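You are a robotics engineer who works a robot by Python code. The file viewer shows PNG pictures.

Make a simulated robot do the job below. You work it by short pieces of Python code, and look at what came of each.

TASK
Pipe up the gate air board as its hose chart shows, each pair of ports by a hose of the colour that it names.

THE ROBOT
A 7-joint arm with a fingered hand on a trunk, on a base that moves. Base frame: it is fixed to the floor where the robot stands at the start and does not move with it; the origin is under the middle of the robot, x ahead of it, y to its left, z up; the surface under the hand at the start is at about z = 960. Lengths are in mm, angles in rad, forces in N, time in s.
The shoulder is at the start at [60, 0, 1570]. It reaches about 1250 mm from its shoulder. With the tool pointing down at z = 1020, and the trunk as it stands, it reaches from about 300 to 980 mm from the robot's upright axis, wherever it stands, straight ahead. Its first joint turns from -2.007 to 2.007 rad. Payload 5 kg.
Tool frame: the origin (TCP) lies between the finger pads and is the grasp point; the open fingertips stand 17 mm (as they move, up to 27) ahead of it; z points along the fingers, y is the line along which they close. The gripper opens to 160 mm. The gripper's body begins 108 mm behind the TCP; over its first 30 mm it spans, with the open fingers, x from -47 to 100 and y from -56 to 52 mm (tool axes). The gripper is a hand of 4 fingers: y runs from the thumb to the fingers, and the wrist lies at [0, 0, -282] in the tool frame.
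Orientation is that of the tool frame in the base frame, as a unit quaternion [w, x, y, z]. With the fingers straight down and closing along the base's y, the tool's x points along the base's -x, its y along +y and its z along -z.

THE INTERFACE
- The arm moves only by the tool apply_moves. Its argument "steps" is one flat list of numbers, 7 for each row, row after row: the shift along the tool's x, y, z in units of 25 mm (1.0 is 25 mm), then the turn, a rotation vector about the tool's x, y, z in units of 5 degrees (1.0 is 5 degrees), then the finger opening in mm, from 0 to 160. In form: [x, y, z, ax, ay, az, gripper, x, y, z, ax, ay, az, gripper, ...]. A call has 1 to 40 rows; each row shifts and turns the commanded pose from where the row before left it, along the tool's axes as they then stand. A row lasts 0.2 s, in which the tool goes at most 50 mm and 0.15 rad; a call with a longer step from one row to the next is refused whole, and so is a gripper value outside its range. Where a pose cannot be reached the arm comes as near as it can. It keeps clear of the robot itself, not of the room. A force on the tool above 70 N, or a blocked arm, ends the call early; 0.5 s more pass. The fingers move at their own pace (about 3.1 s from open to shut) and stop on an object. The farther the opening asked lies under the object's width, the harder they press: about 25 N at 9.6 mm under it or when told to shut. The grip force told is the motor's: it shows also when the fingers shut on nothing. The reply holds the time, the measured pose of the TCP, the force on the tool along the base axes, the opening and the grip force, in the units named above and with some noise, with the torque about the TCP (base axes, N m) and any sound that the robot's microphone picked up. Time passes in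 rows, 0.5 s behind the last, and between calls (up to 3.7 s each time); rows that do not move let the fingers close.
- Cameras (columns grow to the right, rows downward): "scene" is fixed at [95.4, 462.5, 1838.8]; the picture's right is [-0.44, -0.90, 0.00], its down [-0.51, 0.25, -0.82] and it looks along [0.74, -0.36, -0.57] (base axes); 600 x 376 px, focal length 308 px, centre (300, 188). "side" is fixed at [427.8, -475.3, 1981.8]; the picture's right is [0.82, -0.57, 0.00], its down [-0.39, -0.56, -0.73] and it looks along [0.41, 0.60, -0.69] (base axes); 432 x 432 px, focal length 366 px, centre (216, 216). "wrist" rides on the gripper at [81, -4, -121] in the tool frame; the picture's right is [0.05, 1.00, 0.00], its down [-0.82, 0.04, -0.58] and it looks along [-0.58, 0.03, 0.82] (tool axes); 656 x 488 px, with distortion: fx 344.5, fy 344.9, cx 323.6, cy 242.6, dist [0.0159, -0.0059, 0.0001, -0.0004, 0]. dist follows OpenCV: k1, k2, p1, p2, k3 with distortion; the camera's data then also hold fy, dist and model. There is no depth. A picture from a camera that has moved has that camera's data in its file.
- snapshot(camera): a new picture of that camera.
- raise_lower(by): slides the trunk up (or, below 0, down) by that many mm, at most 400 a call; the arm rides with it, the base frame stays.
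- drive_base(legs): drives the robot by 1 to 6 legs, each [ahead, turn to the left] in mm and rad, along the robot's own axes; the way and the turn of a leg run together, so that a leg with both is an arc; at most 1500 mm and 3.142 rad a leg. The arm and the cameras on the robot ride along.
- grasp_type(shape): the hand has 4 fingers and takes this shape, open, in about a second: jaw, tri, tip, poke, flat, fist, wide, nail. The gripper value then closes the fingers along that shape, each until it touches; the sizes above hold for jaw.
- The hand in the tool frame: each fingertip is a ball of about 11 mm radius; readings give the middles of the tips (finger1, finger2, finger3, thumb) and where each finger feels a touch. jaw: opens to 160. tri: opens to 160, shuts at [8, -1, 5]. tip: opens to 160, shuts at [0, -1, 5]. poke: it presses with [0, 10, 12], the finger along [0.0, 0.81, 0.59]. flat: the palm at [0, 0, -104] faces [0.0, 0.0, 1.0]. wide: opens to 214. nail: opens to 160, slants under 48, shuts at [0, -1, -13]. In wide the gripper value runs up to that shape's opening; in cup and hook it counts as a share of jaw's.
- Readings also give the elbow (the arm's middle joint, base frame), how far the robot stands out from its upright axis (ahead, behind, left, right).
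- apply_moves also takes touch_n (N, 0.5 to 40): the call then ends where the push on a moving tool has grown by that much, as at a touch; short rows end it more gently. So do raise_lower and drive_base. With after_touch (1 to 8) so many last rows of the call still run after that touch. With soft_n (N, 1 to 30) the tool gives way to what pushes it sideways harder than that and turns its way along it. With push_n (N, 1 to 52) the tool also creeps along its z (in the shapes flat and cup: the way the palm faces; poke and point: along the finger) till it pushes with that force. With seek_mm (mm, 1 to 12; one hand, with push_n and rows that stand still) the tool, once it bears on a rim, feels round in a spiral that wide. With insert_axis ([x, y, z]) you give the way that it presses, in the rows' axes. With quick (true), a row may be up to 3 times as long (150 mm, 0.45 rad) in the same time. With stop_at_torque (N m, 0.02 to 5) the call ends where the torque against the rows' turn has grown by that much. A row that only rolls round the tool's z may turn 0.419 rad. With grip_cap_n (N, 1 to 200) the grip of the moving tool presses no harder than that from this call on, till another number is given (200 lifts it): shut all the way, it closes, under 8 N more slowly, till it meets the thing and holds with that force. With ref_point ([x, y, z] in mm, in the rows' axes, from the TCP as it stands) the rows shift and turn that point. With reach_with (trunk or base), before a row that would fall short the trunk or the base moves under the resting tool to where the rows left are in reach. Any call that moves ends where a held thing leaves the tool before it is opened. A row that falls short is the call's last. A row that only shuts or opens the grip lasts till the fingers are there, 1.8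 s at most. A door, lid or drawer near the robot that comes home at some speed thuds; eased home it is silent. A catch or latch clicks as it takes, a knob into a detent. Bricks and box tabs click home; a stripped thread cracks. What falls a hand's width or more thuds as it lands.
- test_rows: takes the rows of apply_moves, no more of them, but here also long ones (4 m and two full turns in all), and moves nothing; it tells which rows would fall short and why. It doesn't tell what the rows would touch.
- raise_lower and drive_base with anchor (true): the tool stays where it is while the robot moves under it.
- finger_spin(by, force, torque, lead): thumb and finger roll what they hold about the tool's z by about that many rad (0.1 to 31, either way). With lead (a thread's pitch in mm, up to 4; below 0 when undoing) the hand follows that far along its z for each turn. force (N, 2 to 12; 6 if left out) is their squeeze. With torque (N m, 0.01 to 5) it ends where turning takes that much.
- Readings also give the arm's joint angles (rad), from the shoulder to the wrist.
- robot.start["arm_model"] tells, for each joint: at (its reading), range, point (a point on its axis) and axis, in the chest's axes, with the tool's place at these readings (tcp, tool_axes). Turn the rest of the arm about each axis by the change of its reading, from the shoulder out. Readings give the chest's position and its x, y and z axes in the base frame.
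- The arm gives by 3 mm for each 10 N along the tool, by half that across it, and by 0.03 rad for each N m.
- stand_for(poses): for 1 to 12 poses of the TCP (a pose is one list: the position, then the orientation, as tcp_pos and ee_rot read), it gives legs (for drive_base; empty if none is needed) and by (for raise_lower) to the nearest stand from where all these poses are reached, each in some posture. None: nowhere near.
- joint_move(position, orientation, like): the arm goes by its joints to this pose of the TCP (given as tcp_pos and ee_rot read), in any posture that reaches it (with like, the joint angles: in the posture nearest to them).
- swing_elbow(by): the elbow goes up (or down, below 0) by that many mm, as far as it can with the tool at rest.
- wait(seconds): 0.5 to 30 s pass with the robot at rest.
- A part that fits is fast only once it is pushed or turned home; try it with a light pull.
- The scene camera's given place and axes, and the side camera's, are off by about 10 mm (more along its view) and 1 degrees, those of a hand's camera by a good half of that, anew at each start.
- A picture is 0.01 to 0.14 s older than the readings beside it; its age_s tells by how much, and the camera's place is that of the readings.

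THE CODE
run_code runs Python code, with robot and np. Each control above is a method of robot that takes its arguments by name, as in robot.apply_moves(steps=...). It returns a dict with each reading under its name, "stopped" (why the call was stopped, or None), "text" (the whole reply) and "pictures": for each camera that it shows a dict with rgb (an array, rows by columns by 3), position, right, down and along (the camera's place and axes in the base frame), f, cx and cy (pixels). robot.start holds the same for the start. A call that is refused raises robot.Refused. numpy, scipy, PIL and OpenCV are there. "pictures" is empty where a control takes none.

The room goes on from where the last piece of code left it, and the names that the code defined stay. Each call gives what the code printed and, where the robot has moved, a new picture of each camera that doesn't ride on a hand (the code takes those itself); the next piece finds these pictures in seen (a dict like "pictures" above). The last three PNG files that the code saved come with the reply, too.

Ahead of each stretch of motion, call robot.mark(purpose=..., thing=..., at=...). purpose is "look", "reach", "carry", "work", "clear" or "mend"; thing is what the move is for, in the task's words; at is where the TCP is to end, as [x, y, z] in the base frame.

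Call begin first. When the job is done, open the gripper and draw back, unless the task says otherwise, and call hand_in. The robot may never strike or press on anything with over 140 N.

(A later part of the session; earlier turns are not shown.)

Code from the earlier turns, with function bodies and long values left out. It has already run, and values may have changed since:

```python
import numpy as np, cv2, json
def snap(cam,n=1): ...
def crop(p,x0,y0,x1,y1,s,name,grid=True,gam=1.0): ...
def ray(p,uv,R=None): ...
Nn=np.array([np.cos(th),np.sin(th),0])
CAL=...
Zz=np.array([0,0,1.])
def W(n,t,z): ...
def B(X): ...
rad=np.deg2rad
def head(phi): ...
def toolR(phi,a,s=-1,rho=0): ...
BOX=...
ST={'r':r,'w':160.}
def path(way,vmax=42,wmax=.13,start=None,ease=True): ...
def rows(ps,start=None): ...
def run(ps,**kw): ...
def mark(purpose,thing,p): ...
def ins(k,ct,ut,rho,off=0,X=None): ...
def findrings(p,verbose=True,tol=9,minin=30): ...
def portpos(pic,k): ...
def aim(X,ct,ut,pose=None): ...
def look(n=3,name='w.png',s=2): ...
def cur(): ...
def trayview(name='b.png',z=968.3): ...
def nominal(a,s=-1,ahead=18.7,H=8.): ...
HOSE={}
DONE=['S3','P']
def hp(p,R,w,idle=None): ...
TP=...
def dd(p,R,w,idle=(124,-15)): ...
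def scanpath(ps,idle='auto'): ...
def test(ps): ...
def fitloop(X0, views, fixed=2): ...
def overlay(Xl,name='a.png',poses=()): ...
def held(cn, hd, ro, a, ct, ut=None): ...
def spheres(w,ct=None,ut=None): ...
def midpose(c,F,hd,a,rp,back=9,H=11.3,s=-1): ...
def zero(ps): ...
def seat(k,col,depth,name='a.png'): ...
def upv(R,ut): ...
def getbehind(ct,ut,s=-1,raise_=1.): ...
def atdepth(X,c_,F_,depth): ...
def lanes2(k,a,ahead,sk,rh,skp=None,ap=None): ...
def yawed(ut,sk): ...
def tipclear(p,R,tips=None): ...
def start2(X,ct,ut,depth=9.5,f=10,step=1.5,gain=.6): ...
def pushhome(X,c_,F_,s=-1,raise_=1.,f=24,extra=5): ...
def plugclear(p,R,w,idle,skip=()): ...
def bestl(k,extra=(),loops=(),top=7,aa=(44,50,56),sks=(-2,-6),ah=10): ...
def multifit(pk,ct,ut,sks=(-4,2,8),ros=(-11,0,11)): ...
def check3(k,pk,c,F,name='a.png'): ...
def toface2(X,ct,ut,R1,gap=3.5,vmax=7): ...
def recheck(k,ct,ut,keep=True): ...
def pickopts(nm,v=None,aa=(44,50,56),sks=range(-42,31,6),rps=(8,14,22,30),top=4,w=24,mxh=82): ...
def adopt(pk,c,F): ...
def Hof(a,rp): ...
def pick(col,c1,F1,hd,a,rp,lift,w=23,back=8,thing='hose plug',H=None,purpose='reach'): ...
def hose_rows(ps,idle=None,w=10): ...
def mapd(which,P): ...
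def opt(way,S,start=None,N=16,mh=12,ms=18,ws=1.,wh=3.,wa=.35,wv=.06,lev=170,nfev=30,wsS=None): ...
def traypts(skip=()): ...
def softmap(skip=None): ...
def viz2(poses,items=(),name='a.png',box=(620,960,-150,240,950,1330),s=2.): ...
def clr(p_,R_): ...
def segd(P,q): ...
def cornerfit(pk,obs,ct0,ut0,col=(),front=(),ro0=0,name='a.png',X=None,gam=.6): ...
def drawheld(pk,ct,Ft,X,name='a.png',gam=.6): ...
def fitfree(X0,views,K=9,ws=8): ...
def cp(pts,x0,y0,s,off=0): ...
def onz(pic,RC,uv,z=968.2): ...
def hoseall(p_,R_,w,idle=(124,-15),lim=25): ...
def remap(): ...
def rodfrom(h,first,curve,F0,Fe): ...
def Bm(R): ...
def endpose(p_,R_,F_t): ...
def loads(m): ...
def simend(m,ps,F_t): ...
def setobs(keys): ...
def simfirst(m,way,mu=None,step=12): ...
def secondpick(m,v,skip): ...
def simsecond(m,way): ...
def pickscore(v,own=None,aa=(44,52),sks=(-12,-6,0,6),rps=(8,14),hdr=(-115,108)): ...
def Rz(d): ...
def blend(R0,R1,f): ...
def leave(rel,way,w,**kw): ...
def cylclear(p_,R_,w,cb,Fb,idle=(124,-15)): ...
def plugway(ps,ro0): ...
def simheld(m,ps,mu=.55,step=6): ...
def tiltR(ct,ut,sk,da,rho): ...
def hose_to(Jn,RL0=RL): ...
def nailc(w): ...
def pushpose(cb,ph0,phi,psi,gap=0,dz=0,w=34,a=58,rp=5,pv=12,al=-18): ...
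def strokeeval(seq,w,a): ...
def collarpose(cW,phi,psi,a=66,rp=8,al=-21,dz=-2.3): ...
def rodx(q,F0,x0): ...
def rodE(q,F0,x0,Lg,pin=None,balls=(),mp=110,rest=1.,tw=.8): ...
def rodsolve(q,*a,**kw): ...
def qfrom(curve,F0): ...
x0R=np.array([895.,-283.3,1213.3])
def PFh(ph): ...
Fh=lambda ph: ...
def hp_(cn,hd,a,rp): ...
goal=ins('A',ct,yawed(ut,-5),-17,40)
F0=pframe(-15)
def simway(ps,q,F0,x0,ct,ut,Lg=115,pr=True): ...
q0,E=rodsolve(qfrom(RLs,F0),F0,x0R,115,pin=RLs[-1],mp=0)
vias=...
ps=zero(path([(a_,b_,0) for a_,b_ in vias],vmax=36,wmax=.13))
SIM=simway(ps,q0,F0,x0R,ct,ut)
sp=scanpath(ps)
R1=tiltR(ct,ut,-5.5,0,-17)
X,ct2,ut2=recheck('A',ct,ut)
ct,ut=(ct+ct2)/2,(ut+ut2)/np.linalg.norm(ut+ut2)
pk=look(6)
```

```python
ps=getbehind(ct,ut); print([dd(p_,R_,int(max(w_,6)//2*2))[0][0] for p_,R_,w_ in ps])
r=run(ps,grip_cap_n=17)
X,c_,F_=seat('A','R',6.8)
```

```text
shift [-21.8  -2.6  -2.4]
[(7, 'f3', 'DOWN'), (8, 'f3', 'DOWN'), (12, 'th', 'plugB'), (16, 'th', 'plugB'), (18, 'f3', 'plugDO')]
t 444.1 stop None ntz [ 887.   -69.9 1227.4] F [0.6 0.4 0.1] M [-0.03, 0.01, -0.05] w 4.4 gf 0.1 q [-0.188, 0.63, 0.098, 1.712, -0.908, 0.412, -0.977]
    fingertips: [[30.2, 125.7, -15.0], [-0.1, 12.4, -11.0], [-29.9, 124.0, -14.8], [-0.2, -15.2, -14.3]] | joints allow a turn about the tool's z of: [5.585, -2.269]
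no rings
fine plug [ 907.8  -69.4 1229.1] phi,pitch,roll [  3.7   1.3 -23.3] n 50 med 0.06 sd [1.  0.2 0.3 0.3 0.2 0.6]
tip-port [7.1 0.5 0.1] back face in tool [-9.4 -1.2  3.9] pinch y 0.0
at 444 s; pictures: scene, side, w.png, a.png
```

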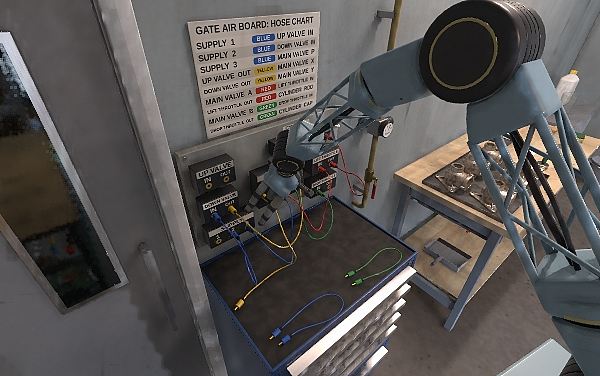

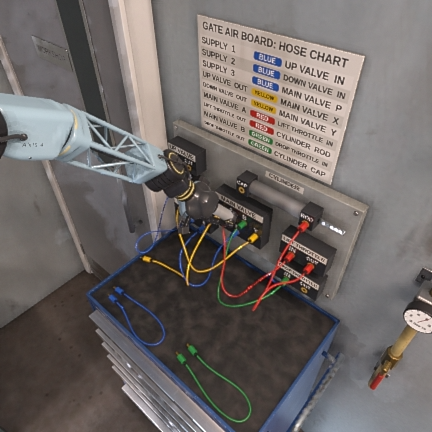

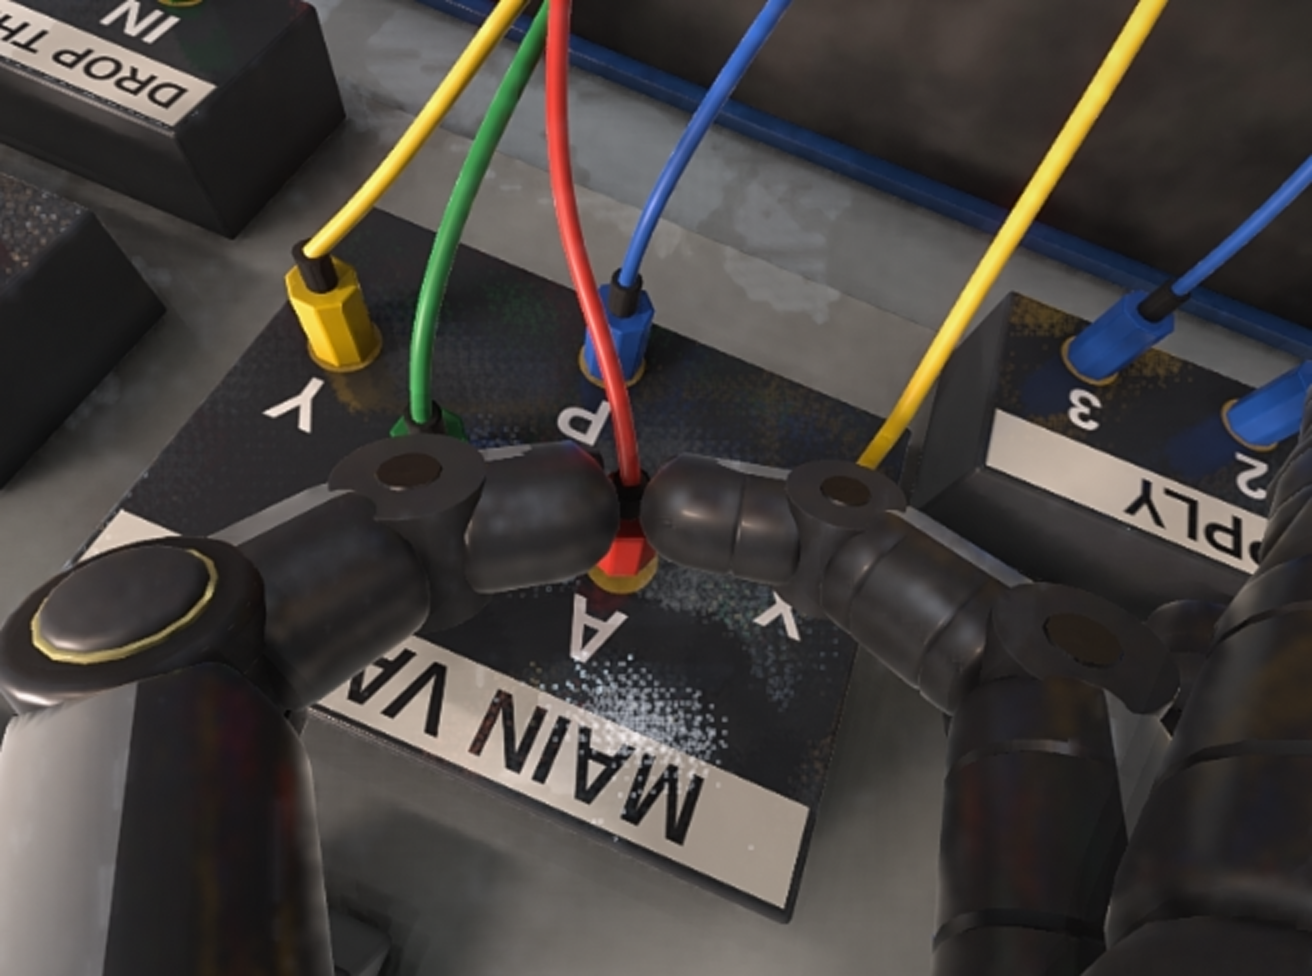

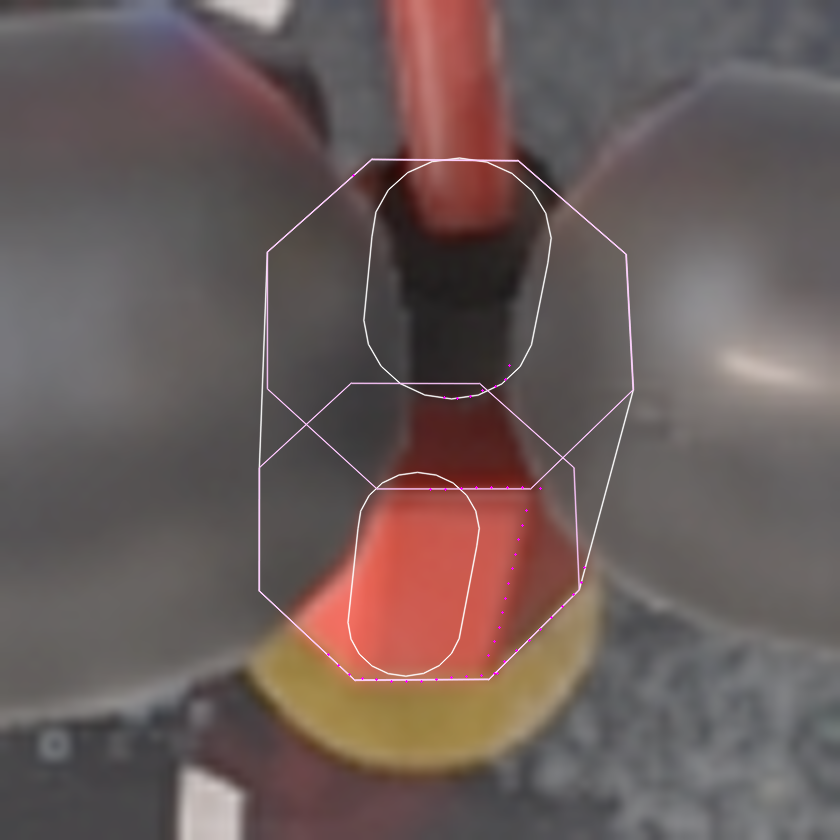

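```python
ok=pushhome(X,atdepth(X,c_,F_,6.8),F_); print(ok, ST['r']['text'][:400])
pk=look(4)
```

```text
gap 3.3 side [-0.  -1.2 -0.6] axis [-0.   0.8  0.1] push 15.7
t 447.0 stop None ntz [ 897.9  -71.1 1227.3] F [-12.6  -1.    0.3] M [0.0, -0.05, -0.06] w 6.2 gf 0.0 q [-0.183, 0.649, 0.11, 1.677, -0.894, 0.429, -0.993]
    fingertips: [[30.2, 125.7, -15.0], [-0.3, 13.7, -11.9], [-29.9, 124.8, -14.6], [-0.2, -15.0, -15.3]] | touch: [-, -, -, [-6.4, -7.3, -3.2]] | joints allow a turn about the tool's z of: [5.585, -2.269] | heard: snap
True time: 447.0
tcp_pos: [889.1, 144.4, 1227.3]
ee_rot: [0.262, -0.205, 0.935, -0.126]
ft_force: [-12.0, -4.0, 0.3]
wrist_torque: [0.0, -0.05, -0.06]
width: 6.2
grasp_force: 0.0
shape: nail
fingertips: [[30.2, 125.7, -15.0], [-0.3, 13.7, -11.9], [-29.9, 124.8, -14.6], [-0.2, -15.0, -15.3]]
touch: [-, -, -, [-6.4, -7.3, -3.2]]
joint angles: [-0.183, 0.649, 0.11, 1.677, -0.894, 0.429, -0.993]
elbow: [39
at 447 s; pictures: scene, side, w.png
```

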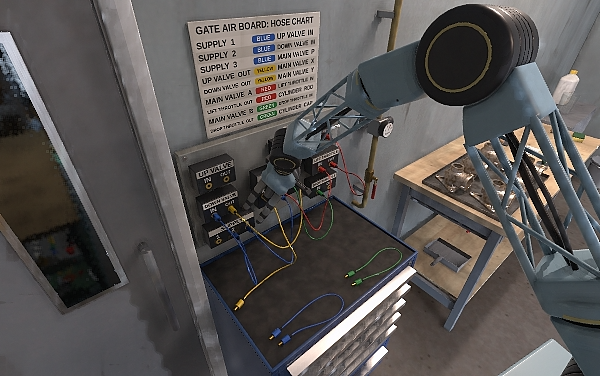

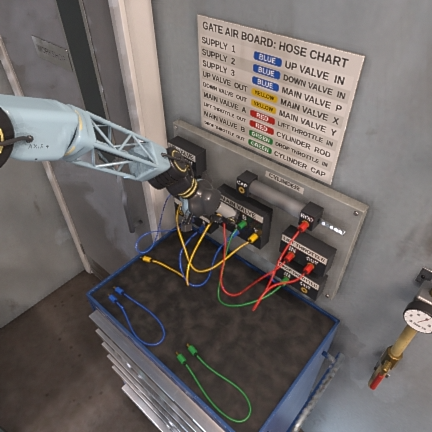

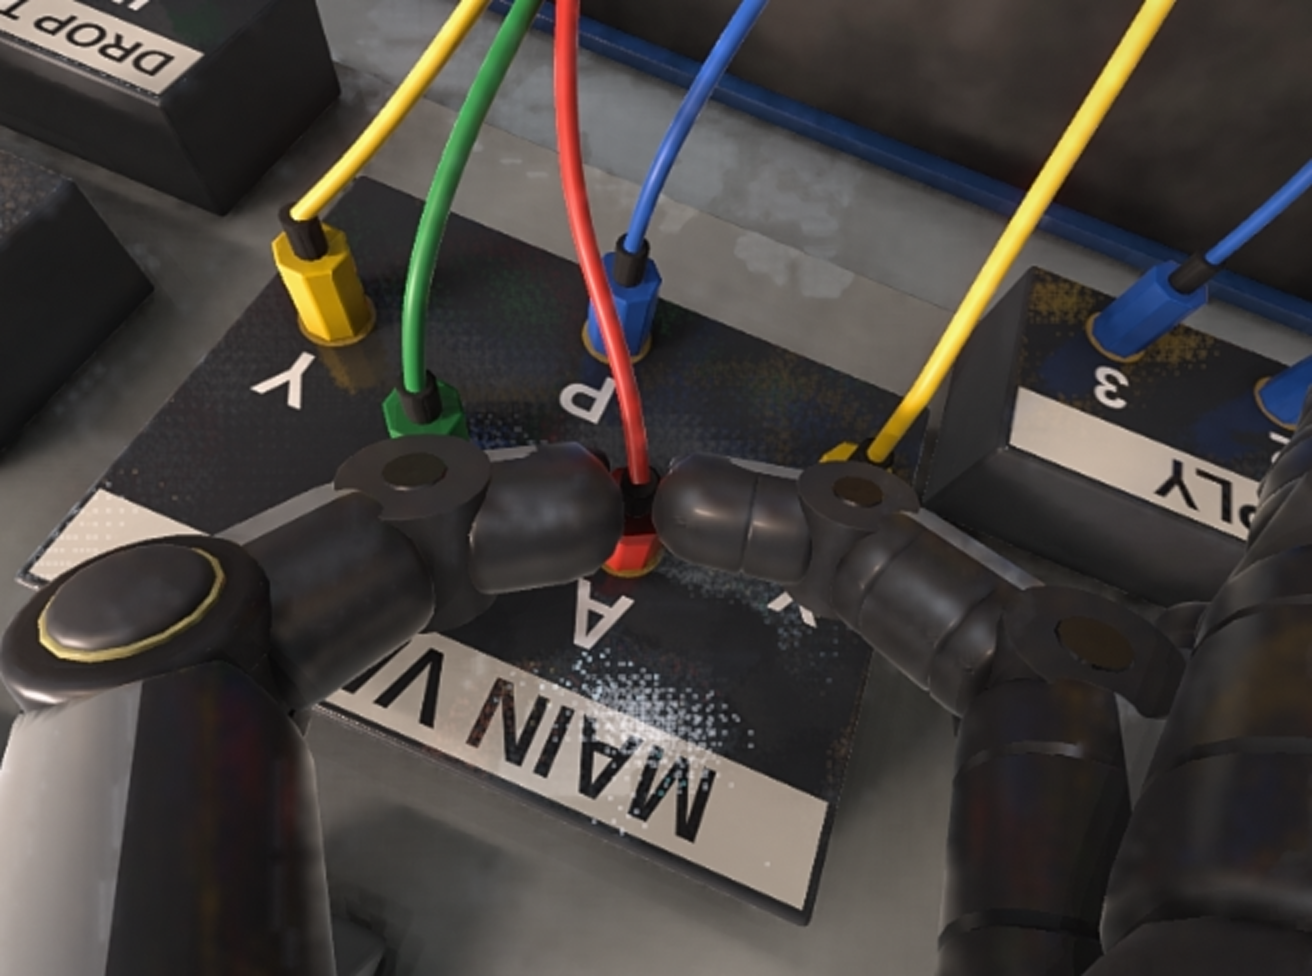

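```python
DONE.append('A'); TP.pop('R2b',None)
sc=snap('scene',6); sd=snap('side',6); pc=sc; pd_=sd
crop(sc,250,150,430,300,6,'sc.png'); crop(sd,170,200,340,370,6,'sd.png'); trayview('b.png')
```

```text
at 447 s; pictures: sc.png, sd.png, b.png
```

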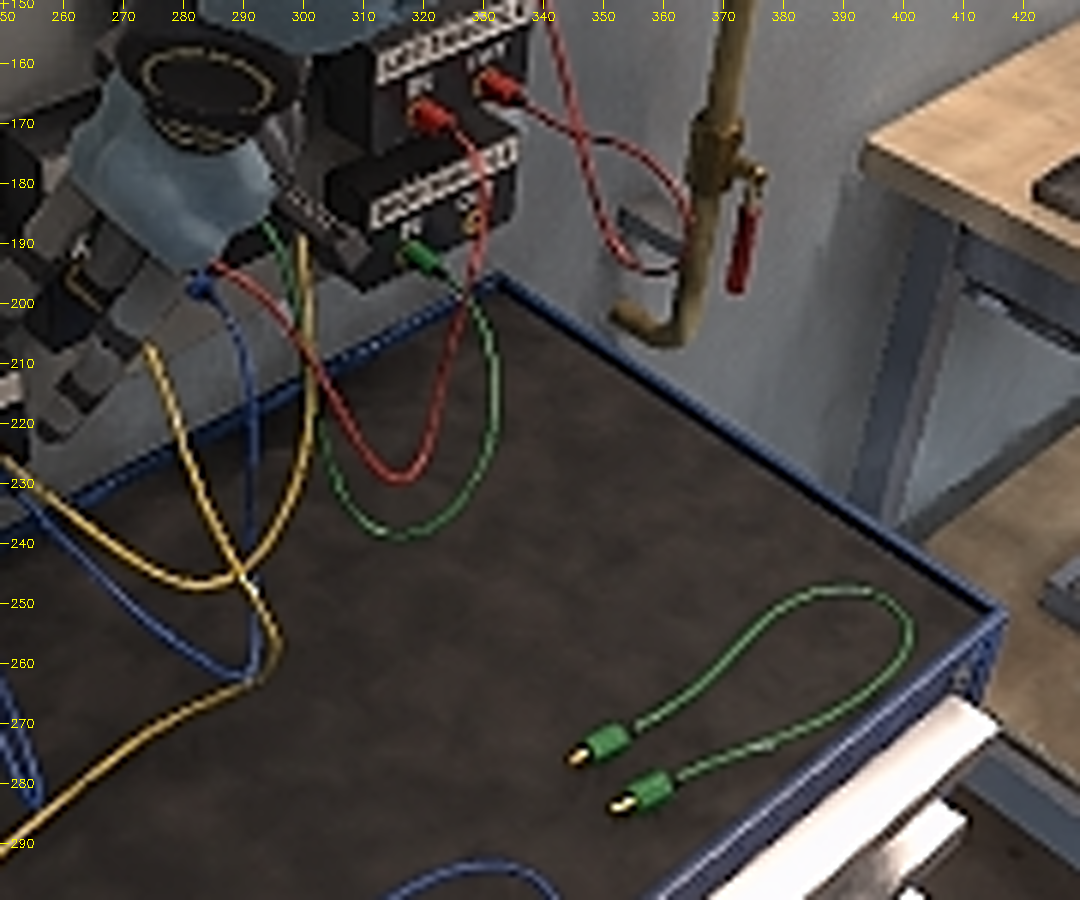

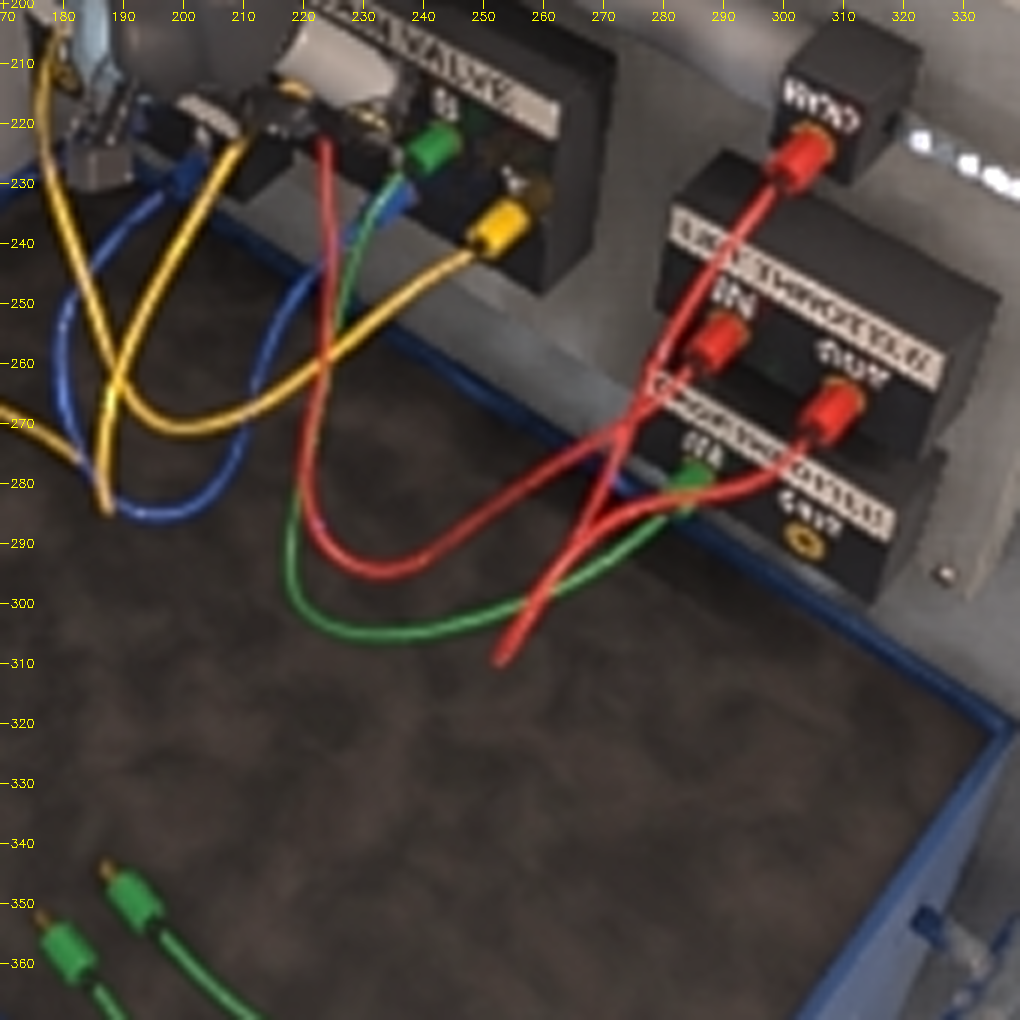

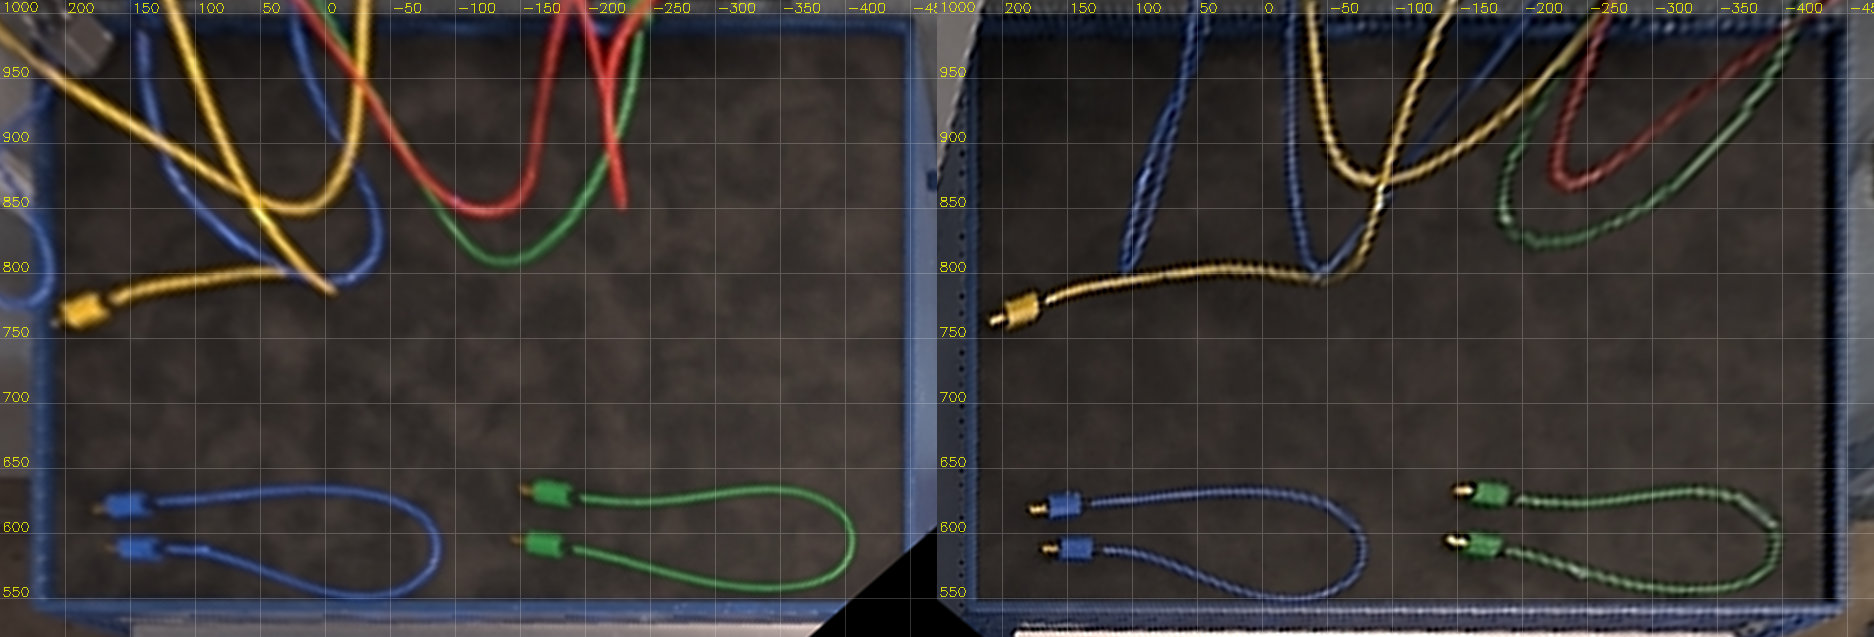

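```python
o1=cp([(458,128),(478,155),(485,200),(476,260),(462,320),(445,390),(428,450),(412,474),(398,480),(378,468),(350,432),(318,375),(285,322),(250,288),(215,267)],250,150,6,0)
o2=cp([(690,375),(630,418),(560,462),(490,517),(430,558),(385,571),(345,560),(318,527),(307,480),(313,420),(325,350),(329,260),(325,150)],170,200,6,0)
X0=SIM[-1].copy(); X0+=np.linspace(0,1,len(X0))[:,None]*(np.array([893,-68.2,1229.7])-X0[-1])
HOSE['AL']=fitloop(X0,[(sc,CAL['scene'],o1),(sd,CAL['side'],o2)]); print(HOSE['AL'][::6].round())
remap(); softmap('G2b')
overlay([HOSE[k] for k in HOSE])
bestl('TO',aa=(44,50,56),sks=(-2,-6),ah=8); bestl('CAP',extra=('TO',),aa=(50,56),ah=8); bestl('CAP',extra=('TO','UO'),loops=('UX',),aa=(50,56),ah=8); bestl('UO',extra=('TO','CAP'),loops=('TC',),aa=(50,56),ah=8)
```

```text
rms px 0.27 length 471.0
[[ 895. -283. 1213.]
 [ 866. -280. 1209.]
 [ 845. -264. 1189.]
 [ 832. -246. 1161.]
 [ 825. -232. 1130.]
 [ 819. -215. 1096.]
 [ 809. -192. 1065.]
 [ 799. -164. 1059.]
 [ 800. -140. 1086.]
 [ 817. -127. 1117.]
 [ 836. -120. 1150.]
 [ 852. -109. 1179.]
 [ 870.  -92. 1203.]
 [ 888.  -73. 1224.]]
TO () ()
    9.8 (120, 44, -2, (10, 'f1', 'plugLO'), (15, 'f1', 'LR'))
    2.8 (-60, 56, -2, (8, 'f2', 'plugTI'), (-17, 'body', 'AL'))
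    -0.2 (-75, 56, -6, (7, 'f1', 'tray'), (-21, 'body', 'AL'))
    -4.3 (35, 44, -6, (-2, 'f3', 'plugLI'), (-4, 'f3', 'LR'))
    -4.7 (-45, 44, -6, (2, 'f2', 'plugTI'), (-21, 'body', 'AL'))
    -7.5 (-90, 50, -2, (-1, 'f3', 'tray'), (-20, 'wrist', 'AL'))
    -9.0 (105, 56, -2, (-7, 'f3', 'LIFT'), (-1, 'f1', 'LR'))
CAP ('TO',) ()
    11.8 (0, 50, -2, (30, '', ''), (100, 'f1', 'AL'))
    11.5 (-15, 50, -2, (30, '', ''), (76, 'f1', 'AL'))
    11.5 (15, 50, -2, (30, '', ''), (103, 'nails', 'BT'))
    11.2 (30, 50, -2, (30, '', ''), (98, 'th', 'BT'))
    11.0 (45, 50, -2, (30, '', ''), (87, 'th', 'BT'))
    10.8 (60, 50, -2, (30, '', ''), (65, 'body', 'LR'))
    10.5 (75, 50, -2, (30, '', ''), (46, 'body', 'LR'))
CAP ('TO', 'UO') ('UX',)
    11.8 (0, 50, -2, (30, '', ''), (61, 'f1', 'UX'))
    11.5 (-15, 50, -2, (30, '', ''), (55, 'f3', 'UX'))
    11.5 (15, 50, -2, (30, '', ''), (75, 'f1', 'UX'))
    11.2 (30, 50, -2, (30, '', ''), (98, 'th', 'BT'))
    11.0 (45, 50, -2, (30, '', ''), (87, 'th', 'BT'))
    10.8 (60, 50, -2, (30, '', ''), (65, 'body', 'LR'))
    10.5 (75, 50, -2, (30, '', ''), (46, 'body', 'LR'))
UO ('TO', 'CAP') ('TC',)
    11.0 (45, 50, -2, (11, 'f3', 'UP'), (86, 'th', 'DY'))
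    10.8 (60, 50, -2, (28, 'f3', 'board'), (66, 'body', 'TC'))
    10.5 (75, 50, -2, (25, 'th', 'DOWN'), (56, 'body', 'TC'))
    10.2 (90, 50, -2, (21, 'th', 'DOWN'), (43, 'th', 'DY'))
    10.0 (105, 50, -2, (20, 'th', 'DOWN'), (25, 'th', 'DY'))
    9.5 (120, 50, -2, (13, 'th', 'plugDO'), (14, 'th', 'DY'))
    8.6 (-25, 50, -6, (6, 'f3', 'UP'), (33, 'f1', 'SD'))
at 447 s; pictures: a.png
```

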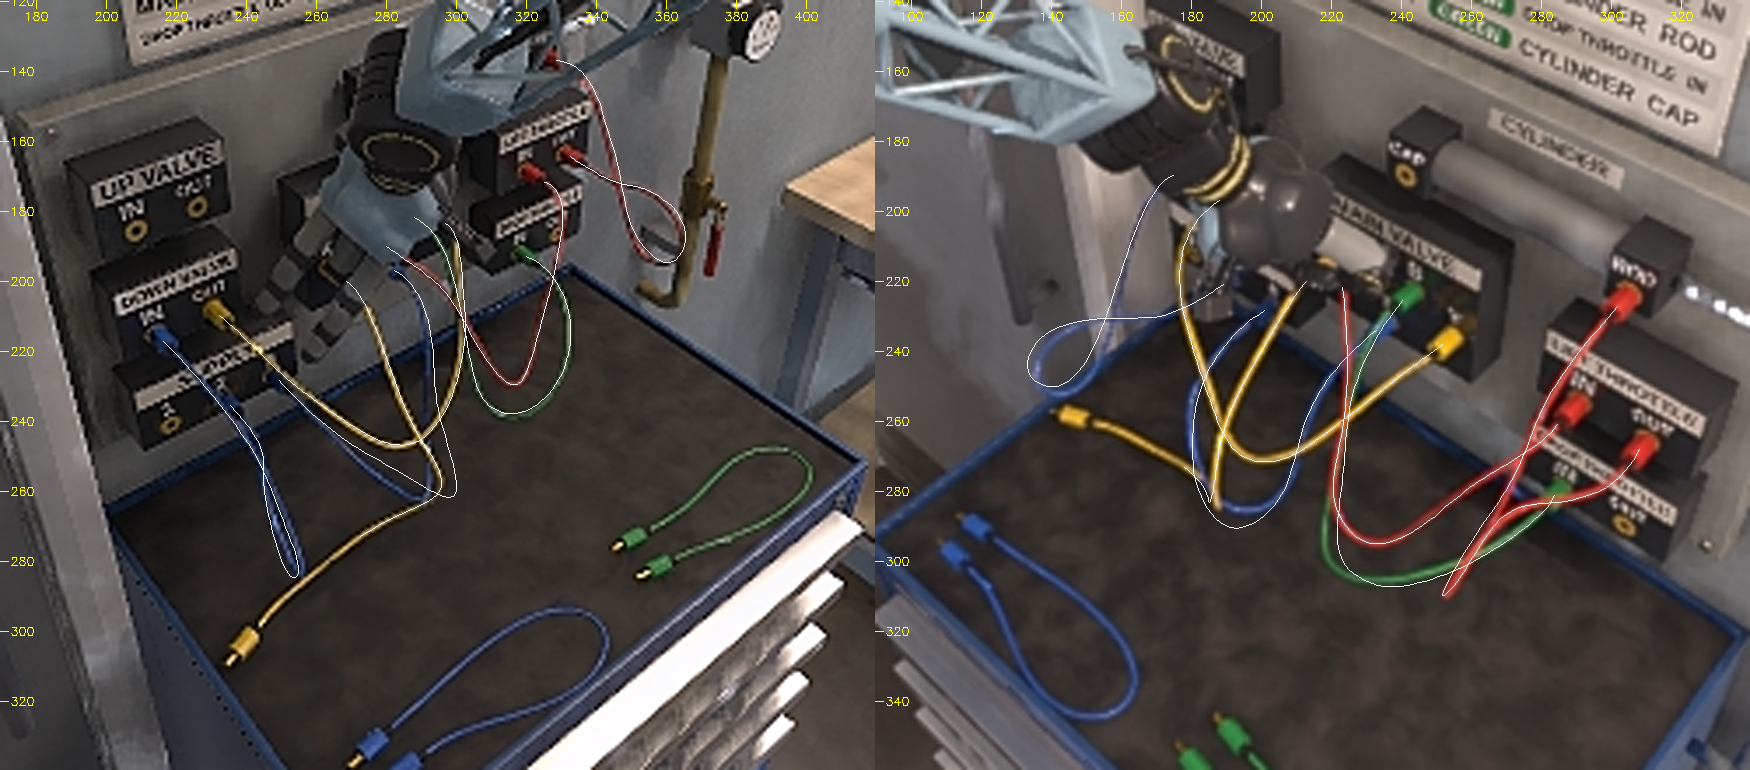

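```python
crop(sd,280,320,370,432,9,'sd.png')
def ont(pic,RC,uv,t):
    d=ray(pic,uv,RC[0]); o=B(RC[1]); db=B(RC[1]+d)-o; return o+db*(t-o[1])/db[1]
b0=ont(sd,CAL['side'],np.array([322.5,352.]),-450); print(b0.round())
for uv in [(333.5,361.5),(339,354),(304,420)]: print(onz(sd,CAL['side'],np.array(uv,float),b0[2]).round())
for a_ in (42,46,50,54):
    for sk in (-1,-5): lanes2('TO',a_,8,sk,range(110,141,5))
```

```text
[ 952. -450.  826.]
[ 947. -493.  826.]
[ 981. -494.  826.]
[ 735. -512.  826.]
TO a 42 ah 8 sk -1 None 110:-4/20/23(f1-plugLO)[1 f1-LR] 115:3/29/25(f1-plugLO)[8 f1-LR] 120:11/14/10 125:-1/-1/-4(wrist-rimR) 130:-16/-16/-19(wrist-rimR) 135:-31/-31/-34(wrist-rimR) 140:-45/-45/-49(wrist-rimR)
TO a 42 ah 8 sk -5 None 110:-2/20/24(f1-plugLO)[-2 f1-LR] 115:2/26/25(f1-plugLO)[1 f1-LR] 120:7/14/10[8 f1-LR] 125:0/0/-5(wrist-rimR) 130:-15/-15/-20(wrist-rimR) 135:-30/-30/-35(wrist-rimR) 140:-45/-45/-49(wrist-rimR)
TO a 46 ah 8 sk -1 None 110:-2/22/21(f1-plugLO)[1 f1-LR] 115:5/31/28[9 f1-LR] 120:12/17/14 125:2/2/-1(wrist-rimR) 130:-13/-13/-16(wrist-rimR) 135:-28/-28/-31(wrist-rimR) 140:-43/-43/-45(wrist-rimR)
TO a 46 ah 8 sk -5 None 110:-3/20/23(f3-LIFT)[-1 f1-LR] 115:3/29/28(f3-LIFT)[2 f1-LR] 120:10/17/13 125:2/2/-2(wrist-rimR) 130:-13/-13/-17(wrist-rimR) 135:-27/-27/-31(wrist-rimR) 140:-42/-42/-46(wrist-rimR)
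TO a 50 ah 8 sk -1 None 110:-1/22/20(f3-LIFT)[2 f1-LR] 115:7/29/28[9 f1-LR] 120:14/20/16 125:5/5/2(wrist-rimR) 130:-10/-10/-13(wrist-rimR) 135:-24/-24/-28(wrist-rimR) 140:-37/-37/-42(wrist-rimR)
TO a 50 ah 8 sk -5 None 110:-4/19/22(f3-LIFT)[0 f1-LR] 115:2/28/28(f3-LIFT)[3 f1-LR] 120:11/20/16 125:5/5/1(wrist-rimR) 130:-10/-10/-14(wrist-rimR) 135:-24/-24/-29(wrist-rimR) 140:-36/-36/-42(wrist-rimR)
TO a 54 ah 8 sk -1 None 110:-3/20/19(f3-LIFT)[2 f1-LR] 115:5/27/27 120:14/18/20 125:9/9/5 130:-5/-5/-10(wrist-rimR) 135:-18/-18/-23(wrist-rimR) 140:-30/-30/-35(wrist-rimR)
TO a 54 ah 8 sk -5 None 110:-5/18/21(f3-LIFT)[1 f1-LR] 115:1/27/27(f3-LIFT)[5 f1-LR] 120:9/19/19 125:9/9/5 130:-5/-5/-10(wrist-rimR) 135:-18/-18/-23(wrist-rimR) 140:-30/-30/-35(wrist-rimR)
at 447 s; pictures: sd.png
```

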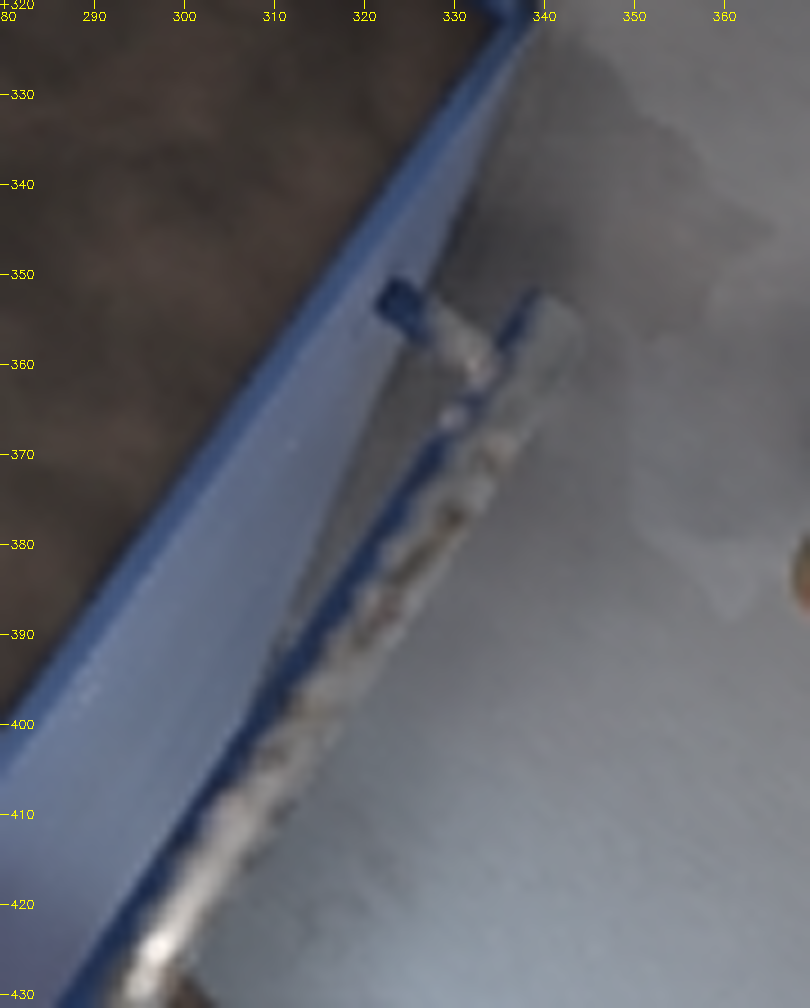

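```python
TP['G2b']=(592,-169,82); TP['G2a']=(631,-174,82)
pickopts('G2b',aa=(44,48),sks=(-6,-3,0),rps=(8,12,16),w=20,mxh=90)
cG=W(592,-169,968.2); pgG,RgG=midpose(cG,Fh(82),79,45,13,back=8,H=Hof(45,13)); preG=pgG+Zz*18-head(79)*7
print(dd(pgG,RgG,20),plugclear(pgG,RgG,20,(124,-15),['G2b']))
p,R=cur(); up_=upv(R,R.T@Nn)
r1=(p-Nn*4,R,12); r2=(p-Nn*15+up_*8,R,15); r3=(p-Nn*36+up_*16,R,18)
vias=[(W(770,-80,1225),toolR(15,56,-1,-8)),(W(650,-130,1110),toolR(55,50,-1,6)),(preG,RgG)]
way=opt(vias,spheres(20),start=r3[:2],ms=22,N=12,ws=1.2,wa=.7,wv=.16,nfev=8)
ps=leave([r1,r2],[r3]+way,20,vmax=40,wmax=.14)
hose_rows(ps,(124,-15),18); test(ps)
ctn,utn=nominal(49,-1,8,12); gT=ins('TO',ctn,yawed(utn,-2),119,0)
ps2=ps+path([(W(720,-330,1080),toolR(45,30,-1,50),0),gT+(0,)],start=ps[-1][:2],vmax=120,wmax=.4,ease=False)
t=robot.test_rows(steps=rows(ps2)); print(t['text'][:1500])
```

```text
G2b (592, -169, 82)
    7.4 (44, 76, 8, (10, 'f2', 'rimF'), (114, 'wrist', 'LR'), (-3, 'th', 'G2a'))
    7.4 (48, 76, 8, (10, 'f2', 'rimF'), (103, 'wrist', 'LR'), (-3, 'th', 'G2a'))
([(11, 'f2', 'rimF'), (19, 'cam', 'tray')], [(91, 'wrist', 'LR'), (117, 'th', 'BT')]) [(-9, 'th', 'G2a'), (278, 'f3', 'B1b')]
opt 2556 -> 1556 it 6
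[ 893.  -70. 1229.] hd -27 pit 56 {'BT': (24, 'th'), 'DY': (17, 'f1'), 'XL': (19, 'f2'), 'AL': (8, 'nails')} (1, 'nails', 'plugA')
[ 882.  -68. 1236.] hd -27 pit 56 {'DY': (18, 'f1'), 'AL': (14, 'nails')} (7, 'nails', 'plugA')
[ 867.  -67. 1241.] hd -27 pit 56 {'DY': (19, 'f3'), 'AL': (24, 'nails')} (21, 'f3', 'plugDO')
[ 846.  -73. 1225.] hd -20 pit 59 {'DY': (21, 'f3')} (39, 'nails', 'plugA')
[ 825.  -82. 1199.] hd -8 pit 61 {} (54, 'th', 'plugB')
[ 802.  -91. 1173.] hd 5 pit 63 {} (73, 'th', 'plugB')
[ 779. -100. 1149.] hd 19 pit 63 {} (89, 'th', 'plugY')
[ 755. -109. 1125.] hd 33 pit 63 {} (99, 'f2', 'tray')
[ 730. -118. 1101.] hd 45 pit 61 {} (99, 'f2', 'tray')
[ 705. -128. 1079.] hd 57 pit 59 {} (99, 'f2', 'tray')
[ 678. -138. 1056.] hd 67 pit 56 {} (87, 'f1', 'rimF')
[ 651. -148. 1034.] hd 75 pit 52 {} (69, 'f1', 'rimF')
[ 623. -160. 1012.] hd 83 pit 48 {} (62, 'f1', 'rimF')
[ 600. -170.  995.] hd 89 pit 45 {} (39, 'f2', 'rimF')
[ 589. -175.  987.] hd 92 pit 44 {} (26, 'f2', 'rimF')
15 rows [(-2, 'nails', 'plugA', 0), (6, 'nails', 'AL', 0), (14, 'f3', 'plugDO', 1), (14, 'th', 'plugB', 0), (17, 'f1', 'DY', 0), (26, 'f2', 'rimF', 14)] 
  every row is in reach
fingertips at the last pose, as now bent (base frame): [[497.0, -68.0, 1003.0], [608.0, -39.0, 997.0], [504.0, -25.0, 1045.0], [637.0, -39.0, 993.0]]
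every row is in reach
fingertips at the last pose, as now bent (base frame): [[954.0, -173.0, 1216.0], [973.0, -133.0, 1110.0], [1006.0, -197.0, 1200.0], [969.0, -122.0, 1083.0]]
at 447 s; pictures: scene, side
```

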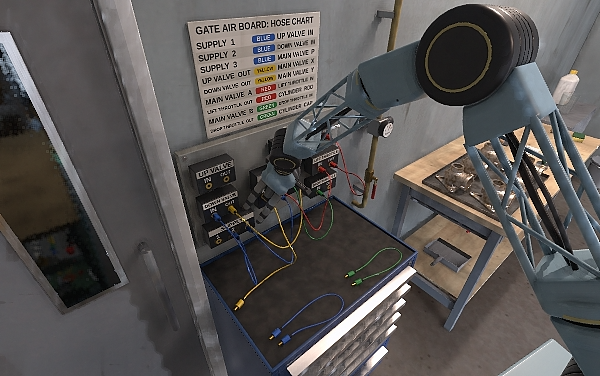

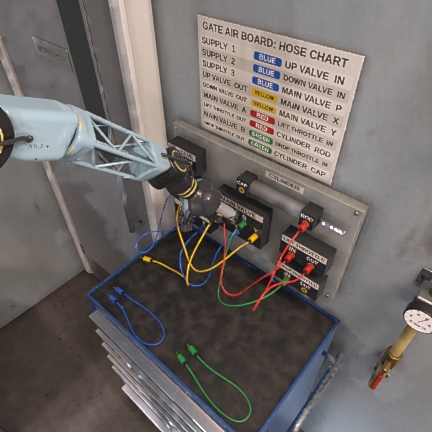

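```python
crop(sc,280,250,430,376,6,'sc.png')
BOX['drawers']=(505,541,-430,210,100,925.)
for a_ in (44,48):
  for rp in (-2,2,5):
    for hd in (76,80):
      for bk in (8,):
        pg,Rg=midpose(cG,Fh(82),hd,a_,rp,back=bk,H=Hof(a_,rp)); print(a_,rp,hd,dd(pg,Rg,18)[0],dd(pg,Rg,8,(95,4))[0],plugclear(pg,Rg,18,(124,-15),['G2b'])[0])
def onn(pic,RC,uv,n):
    d=ray(pic,uv,RC[0]); o=B(RC[1]); db=B(RC[1]+d)-o; return o+db*(n-o[0])/db[0]
```

```text
44 -2 76 [(2, 'f2', 'rimF'), (18, 'cam', 'tray')] [(2, 'f2', 'rimF'), (7, 'f1', 'drawers')] (-1, 'th', 'G2a')
44 -2 80 [(2, 'f2', 'rimF'), (18, 'cam', 'tray')] [(2, 'f2', 'rimF'), (7, 'f1', 'drawers')] (-2, 'th', 'G2a')
44 2 76 [(5, 'f2', 'rimF'), (18, 'cam', 'tray')] [(5, 'f2', 'rimF'), (14, 'f1', 'drawers')] (-2, 'th', 'G2a')
44 2 80 [(5, 'f2', 'rimF'), (18, 'cam', 'tray')] [(5, 'f2', 'rimF'), (14, 'f1', 'drawers')] (-4, 'th', 'G2a')
44 5 76 [(6, 'f2', 'rimF'), (18, 'cam', 'tray')] [(7, 'f2', 'rimF'), (18, 'cam', 'tray')] (-4, 'th', 'G2a')
44 5 80 [(7, 'f2', 'rimF'), (18, 'cam', 'tray')] [(7, 'f2', 'rimF'), (18, 'cam', 'tray')] (-6, 'th', 'G2a')
48 -2 76 [(3, 'f2', 'rimF'), (29, 'cam', 'tray')] [(4, 'f2', 'rimF'), (9, 'f1', 'drawers')] (0, 'th', 'G2a')
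48 -2 80 [(3, 'f2', 'rimF'), (29, 'cam', 'tray')] [(4, 'f2', 'rimF'), (9, 'f1', 'drawers')] (-1, 'th', 'G2a')
48 2 76 [(6, 'f2', 'rimF'), (29, 'cam', 'tray')] [(6, 'f2', 'rimF'), (16, 'f1', 'drawers')] (-2, 'th', 'G2a')
48 2 80 [(6, 'f2', 'rimF'), (29, 'cam', 'tray')] [(6, 'f2', 'rimF'), (16, 'f1', 'drawers')] (-3, 'th', 'G2a')
48 5 76 [(7, 'f2', 'rimF'), (29, 'cam', 'tray')] [(9, 'f2', 'rimF'), (21, 'f1', 'drawers')] (-3, 'th', 'G2a')
48 5 80 [(8, 'f2', 'rimF'), (29, 'cam', 'tray')] [(9, 'f2', 'rimF'), (21, 'f1', 'drawers')] (-5, 'th', 'G2a')
at 447 s; pictures: sc.png
```

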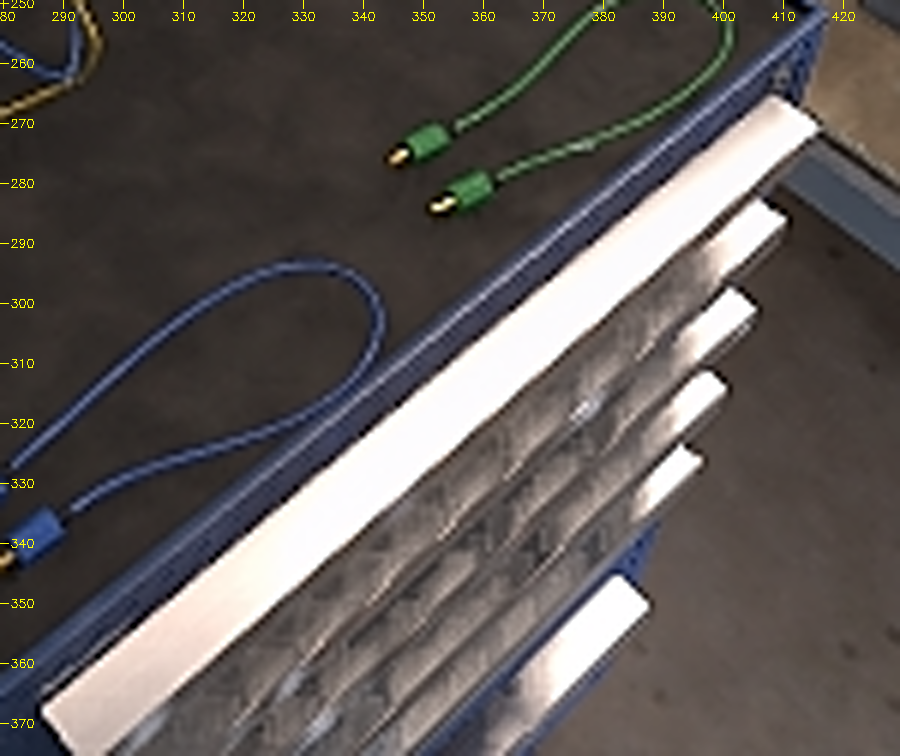

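```python
for n_ in (541,533):
    b0=onn(sc,CAL['scene'],np.array([408.5,265.5]),n_); print(b0.round(),onz(sc,CAL['scene'],np.array([416,271.]),b0[2]).round(),onz(sc,CAL['scene'],np.array([286.5,367.5]),b0[2]).round())
def plugclear2(p,R,w,idle,v):
    P,r,nm=hp(p,R,w,idle); n2,t2,ph2=v; u=np.array([np.cos(rad(ph2)),np.sin(rad(ph2)),0]); o=[]
    for a0,a1,rr in ((-12,12,7.6),(-21,-12,3.9),(12,26,2.6)):
        d=P-np.array([n2,t2,967.5]); al=d@u; rad_=np.linalg.norm(d-al[:,None]*u,axis=1); dist=np.hypot(np.maximum(0,np.maximum(a0-al,al-a1)),np.maximum(0,rad_-rr))-r; o.append((round(float(dist.min()),1),str(nm[dist.argmin()]),a0))
    return min(o)
cG=W(592,-169,967.5)
for a_ in (44,48):
  for rp in (2,5):
    for hd in (68,72,76):
      for bk in (8,10):
        pg,Rg=midpose(cG,Fh(82),hd,a_,rp,back=bk,H=Hof(a_,rp)); print(a_,rp,hd,bk,dd(pg,Rg,18)[0][0],plugclear2(pg,Rg,18,(124,-15),TP['G2a']),plugclear2(pg,Rg,8,(124,-15),TP['G2a']),plugclear2(pg,Rg,18,(124,-15),TP['G2b']))
```

```text
[ 541. -409.  916.] [ 508. -408.  916.] [544. 175. 916.]
[ 533. -389.  938.] [ 501. -389.  938.] [536. 181. 938.]
44 2 68 8 (4, 'f2', 'rimF') (-0.5, 'th', -21) (0.8, 'th', -21) (1.2, 'th', -12)
44 2 68 10 (4, 'f2', 'rimF') (0.2, 'th', -21) (1.8, 'th', -21) (1.0, 'th', -12)
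44 2 72 8 (4, 'f2', 'rimF') (-1.2, 'th', -21) (-0.2, 'th', -21) (1.9, 'th', -12)
44 2 72 10 (4, 'f2', 'rimF') (-1.0, 'th', -21) (0.4, 'th', -21) (1.7, 'th', -12)
44 2 76 8 (4, 'f2', 'rimF') (-2.8, 'th', -12) (-1.6, 'th', -12) (2.6, 'th', -12)
44 2 76 10 (4, 'f2', 'rimF') (-1.6, 'th', -12) (-0.4, 'th', -21) (2.4, 'th', -12)
44 5 68 8 (6, 'f2', 'rimF') (-2.3, 'th', -21) (-1.1, 'th', -21) (0.7, 'th', -12)
44 5 68 10 (6, 'f2', 'rimF') (-1.5, 'th', -21) (-0.0, 'th', -21) (0.5, 'th', -12)
44 5 72 8 (6, 'f2', 'rimF') (-3.1, 'th', -21) (-2.3, 'th', -21) (1.4, 'th', -12)
44 5 72 10 (6, 'f2', 'rimF') (-2.9, 'th', -21) (-1.6, 'th', -21) (1.2, 'th', -12)
44 5 76 8 (6, 'f2', 'rimF') (-4.1, 'th', -12) (-2.9, 'th', -21) (2.1, 'th', -12)
44 5 76 10 (6, 'f2', 'rimF') (-3.4, 'th', -21) (-2.5, 'th', -21) (1.9, 'th', -12)
48 2 68 8 (5, 'f2', 'rimF') (0.3, 'th', -21) (1.6, 'th', -21) (1.5, 'th', -12)
48 2 68 10 (5, 'f2', 'rimF') (0.9, 'th', -21) (2.5, 'th', -21) (1.3, 'th', -12)
48 2 72 8 (5, 'f2', 'rimF') (-0.7, 'th', -12) (0.6, 'th', -12) (2.2, 'th', -12)
48 2 72 10 (5, 'f2', 'rimF') (-0.1, 'th', -21) (1.3, 'th', -21) (2.0, 'th', -12)
48 2 76 8 (5, 'f2', 'rimF') (-2.4, 'th', -12) (-1.0, 'th', -12) (2.9, 'th', -12)
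48 2 76 10 (5, 'f2', 'rimF') (-1.2, 'th', -12) (0.1, 'th', -12) (2.7, 'th', -12)
48 5 68 8 (7, 'f2', 'rimF') (-1.6, 'th', -21) (-0.4, 'th', -21) (0.9, 'th', -12)
48 5 68 10 (7, 'f2', 'rimF') (-0.9, 'th', -21) (0.6, 'th', -21) (0.8, 'th', -12)
48 5 72 8 (7, 'f2', 'rimF') (-2.2, 'th', -21) (-1.4, 'th', -21) (1.7, 'th', -12)
48 5 72 10 (7, 'f2', 'rimF') (-2.0, 'th', -21) (-0.8, 'th', -21) (1.5, 'th', -12)
48 5 76 8 (7, 'f2', 'rimF') (-3.8, 'th', -12) (-2.4, 'th', -12) (2.4, 'th', -12)
48 5 76 10 (7, 'f2', 'rimF') (-2.5, 'th', -21) (-1.5, 'th', -21) (2.2, 'th', -12)
at 447 s; pictures: none, as the robot has not moved
```

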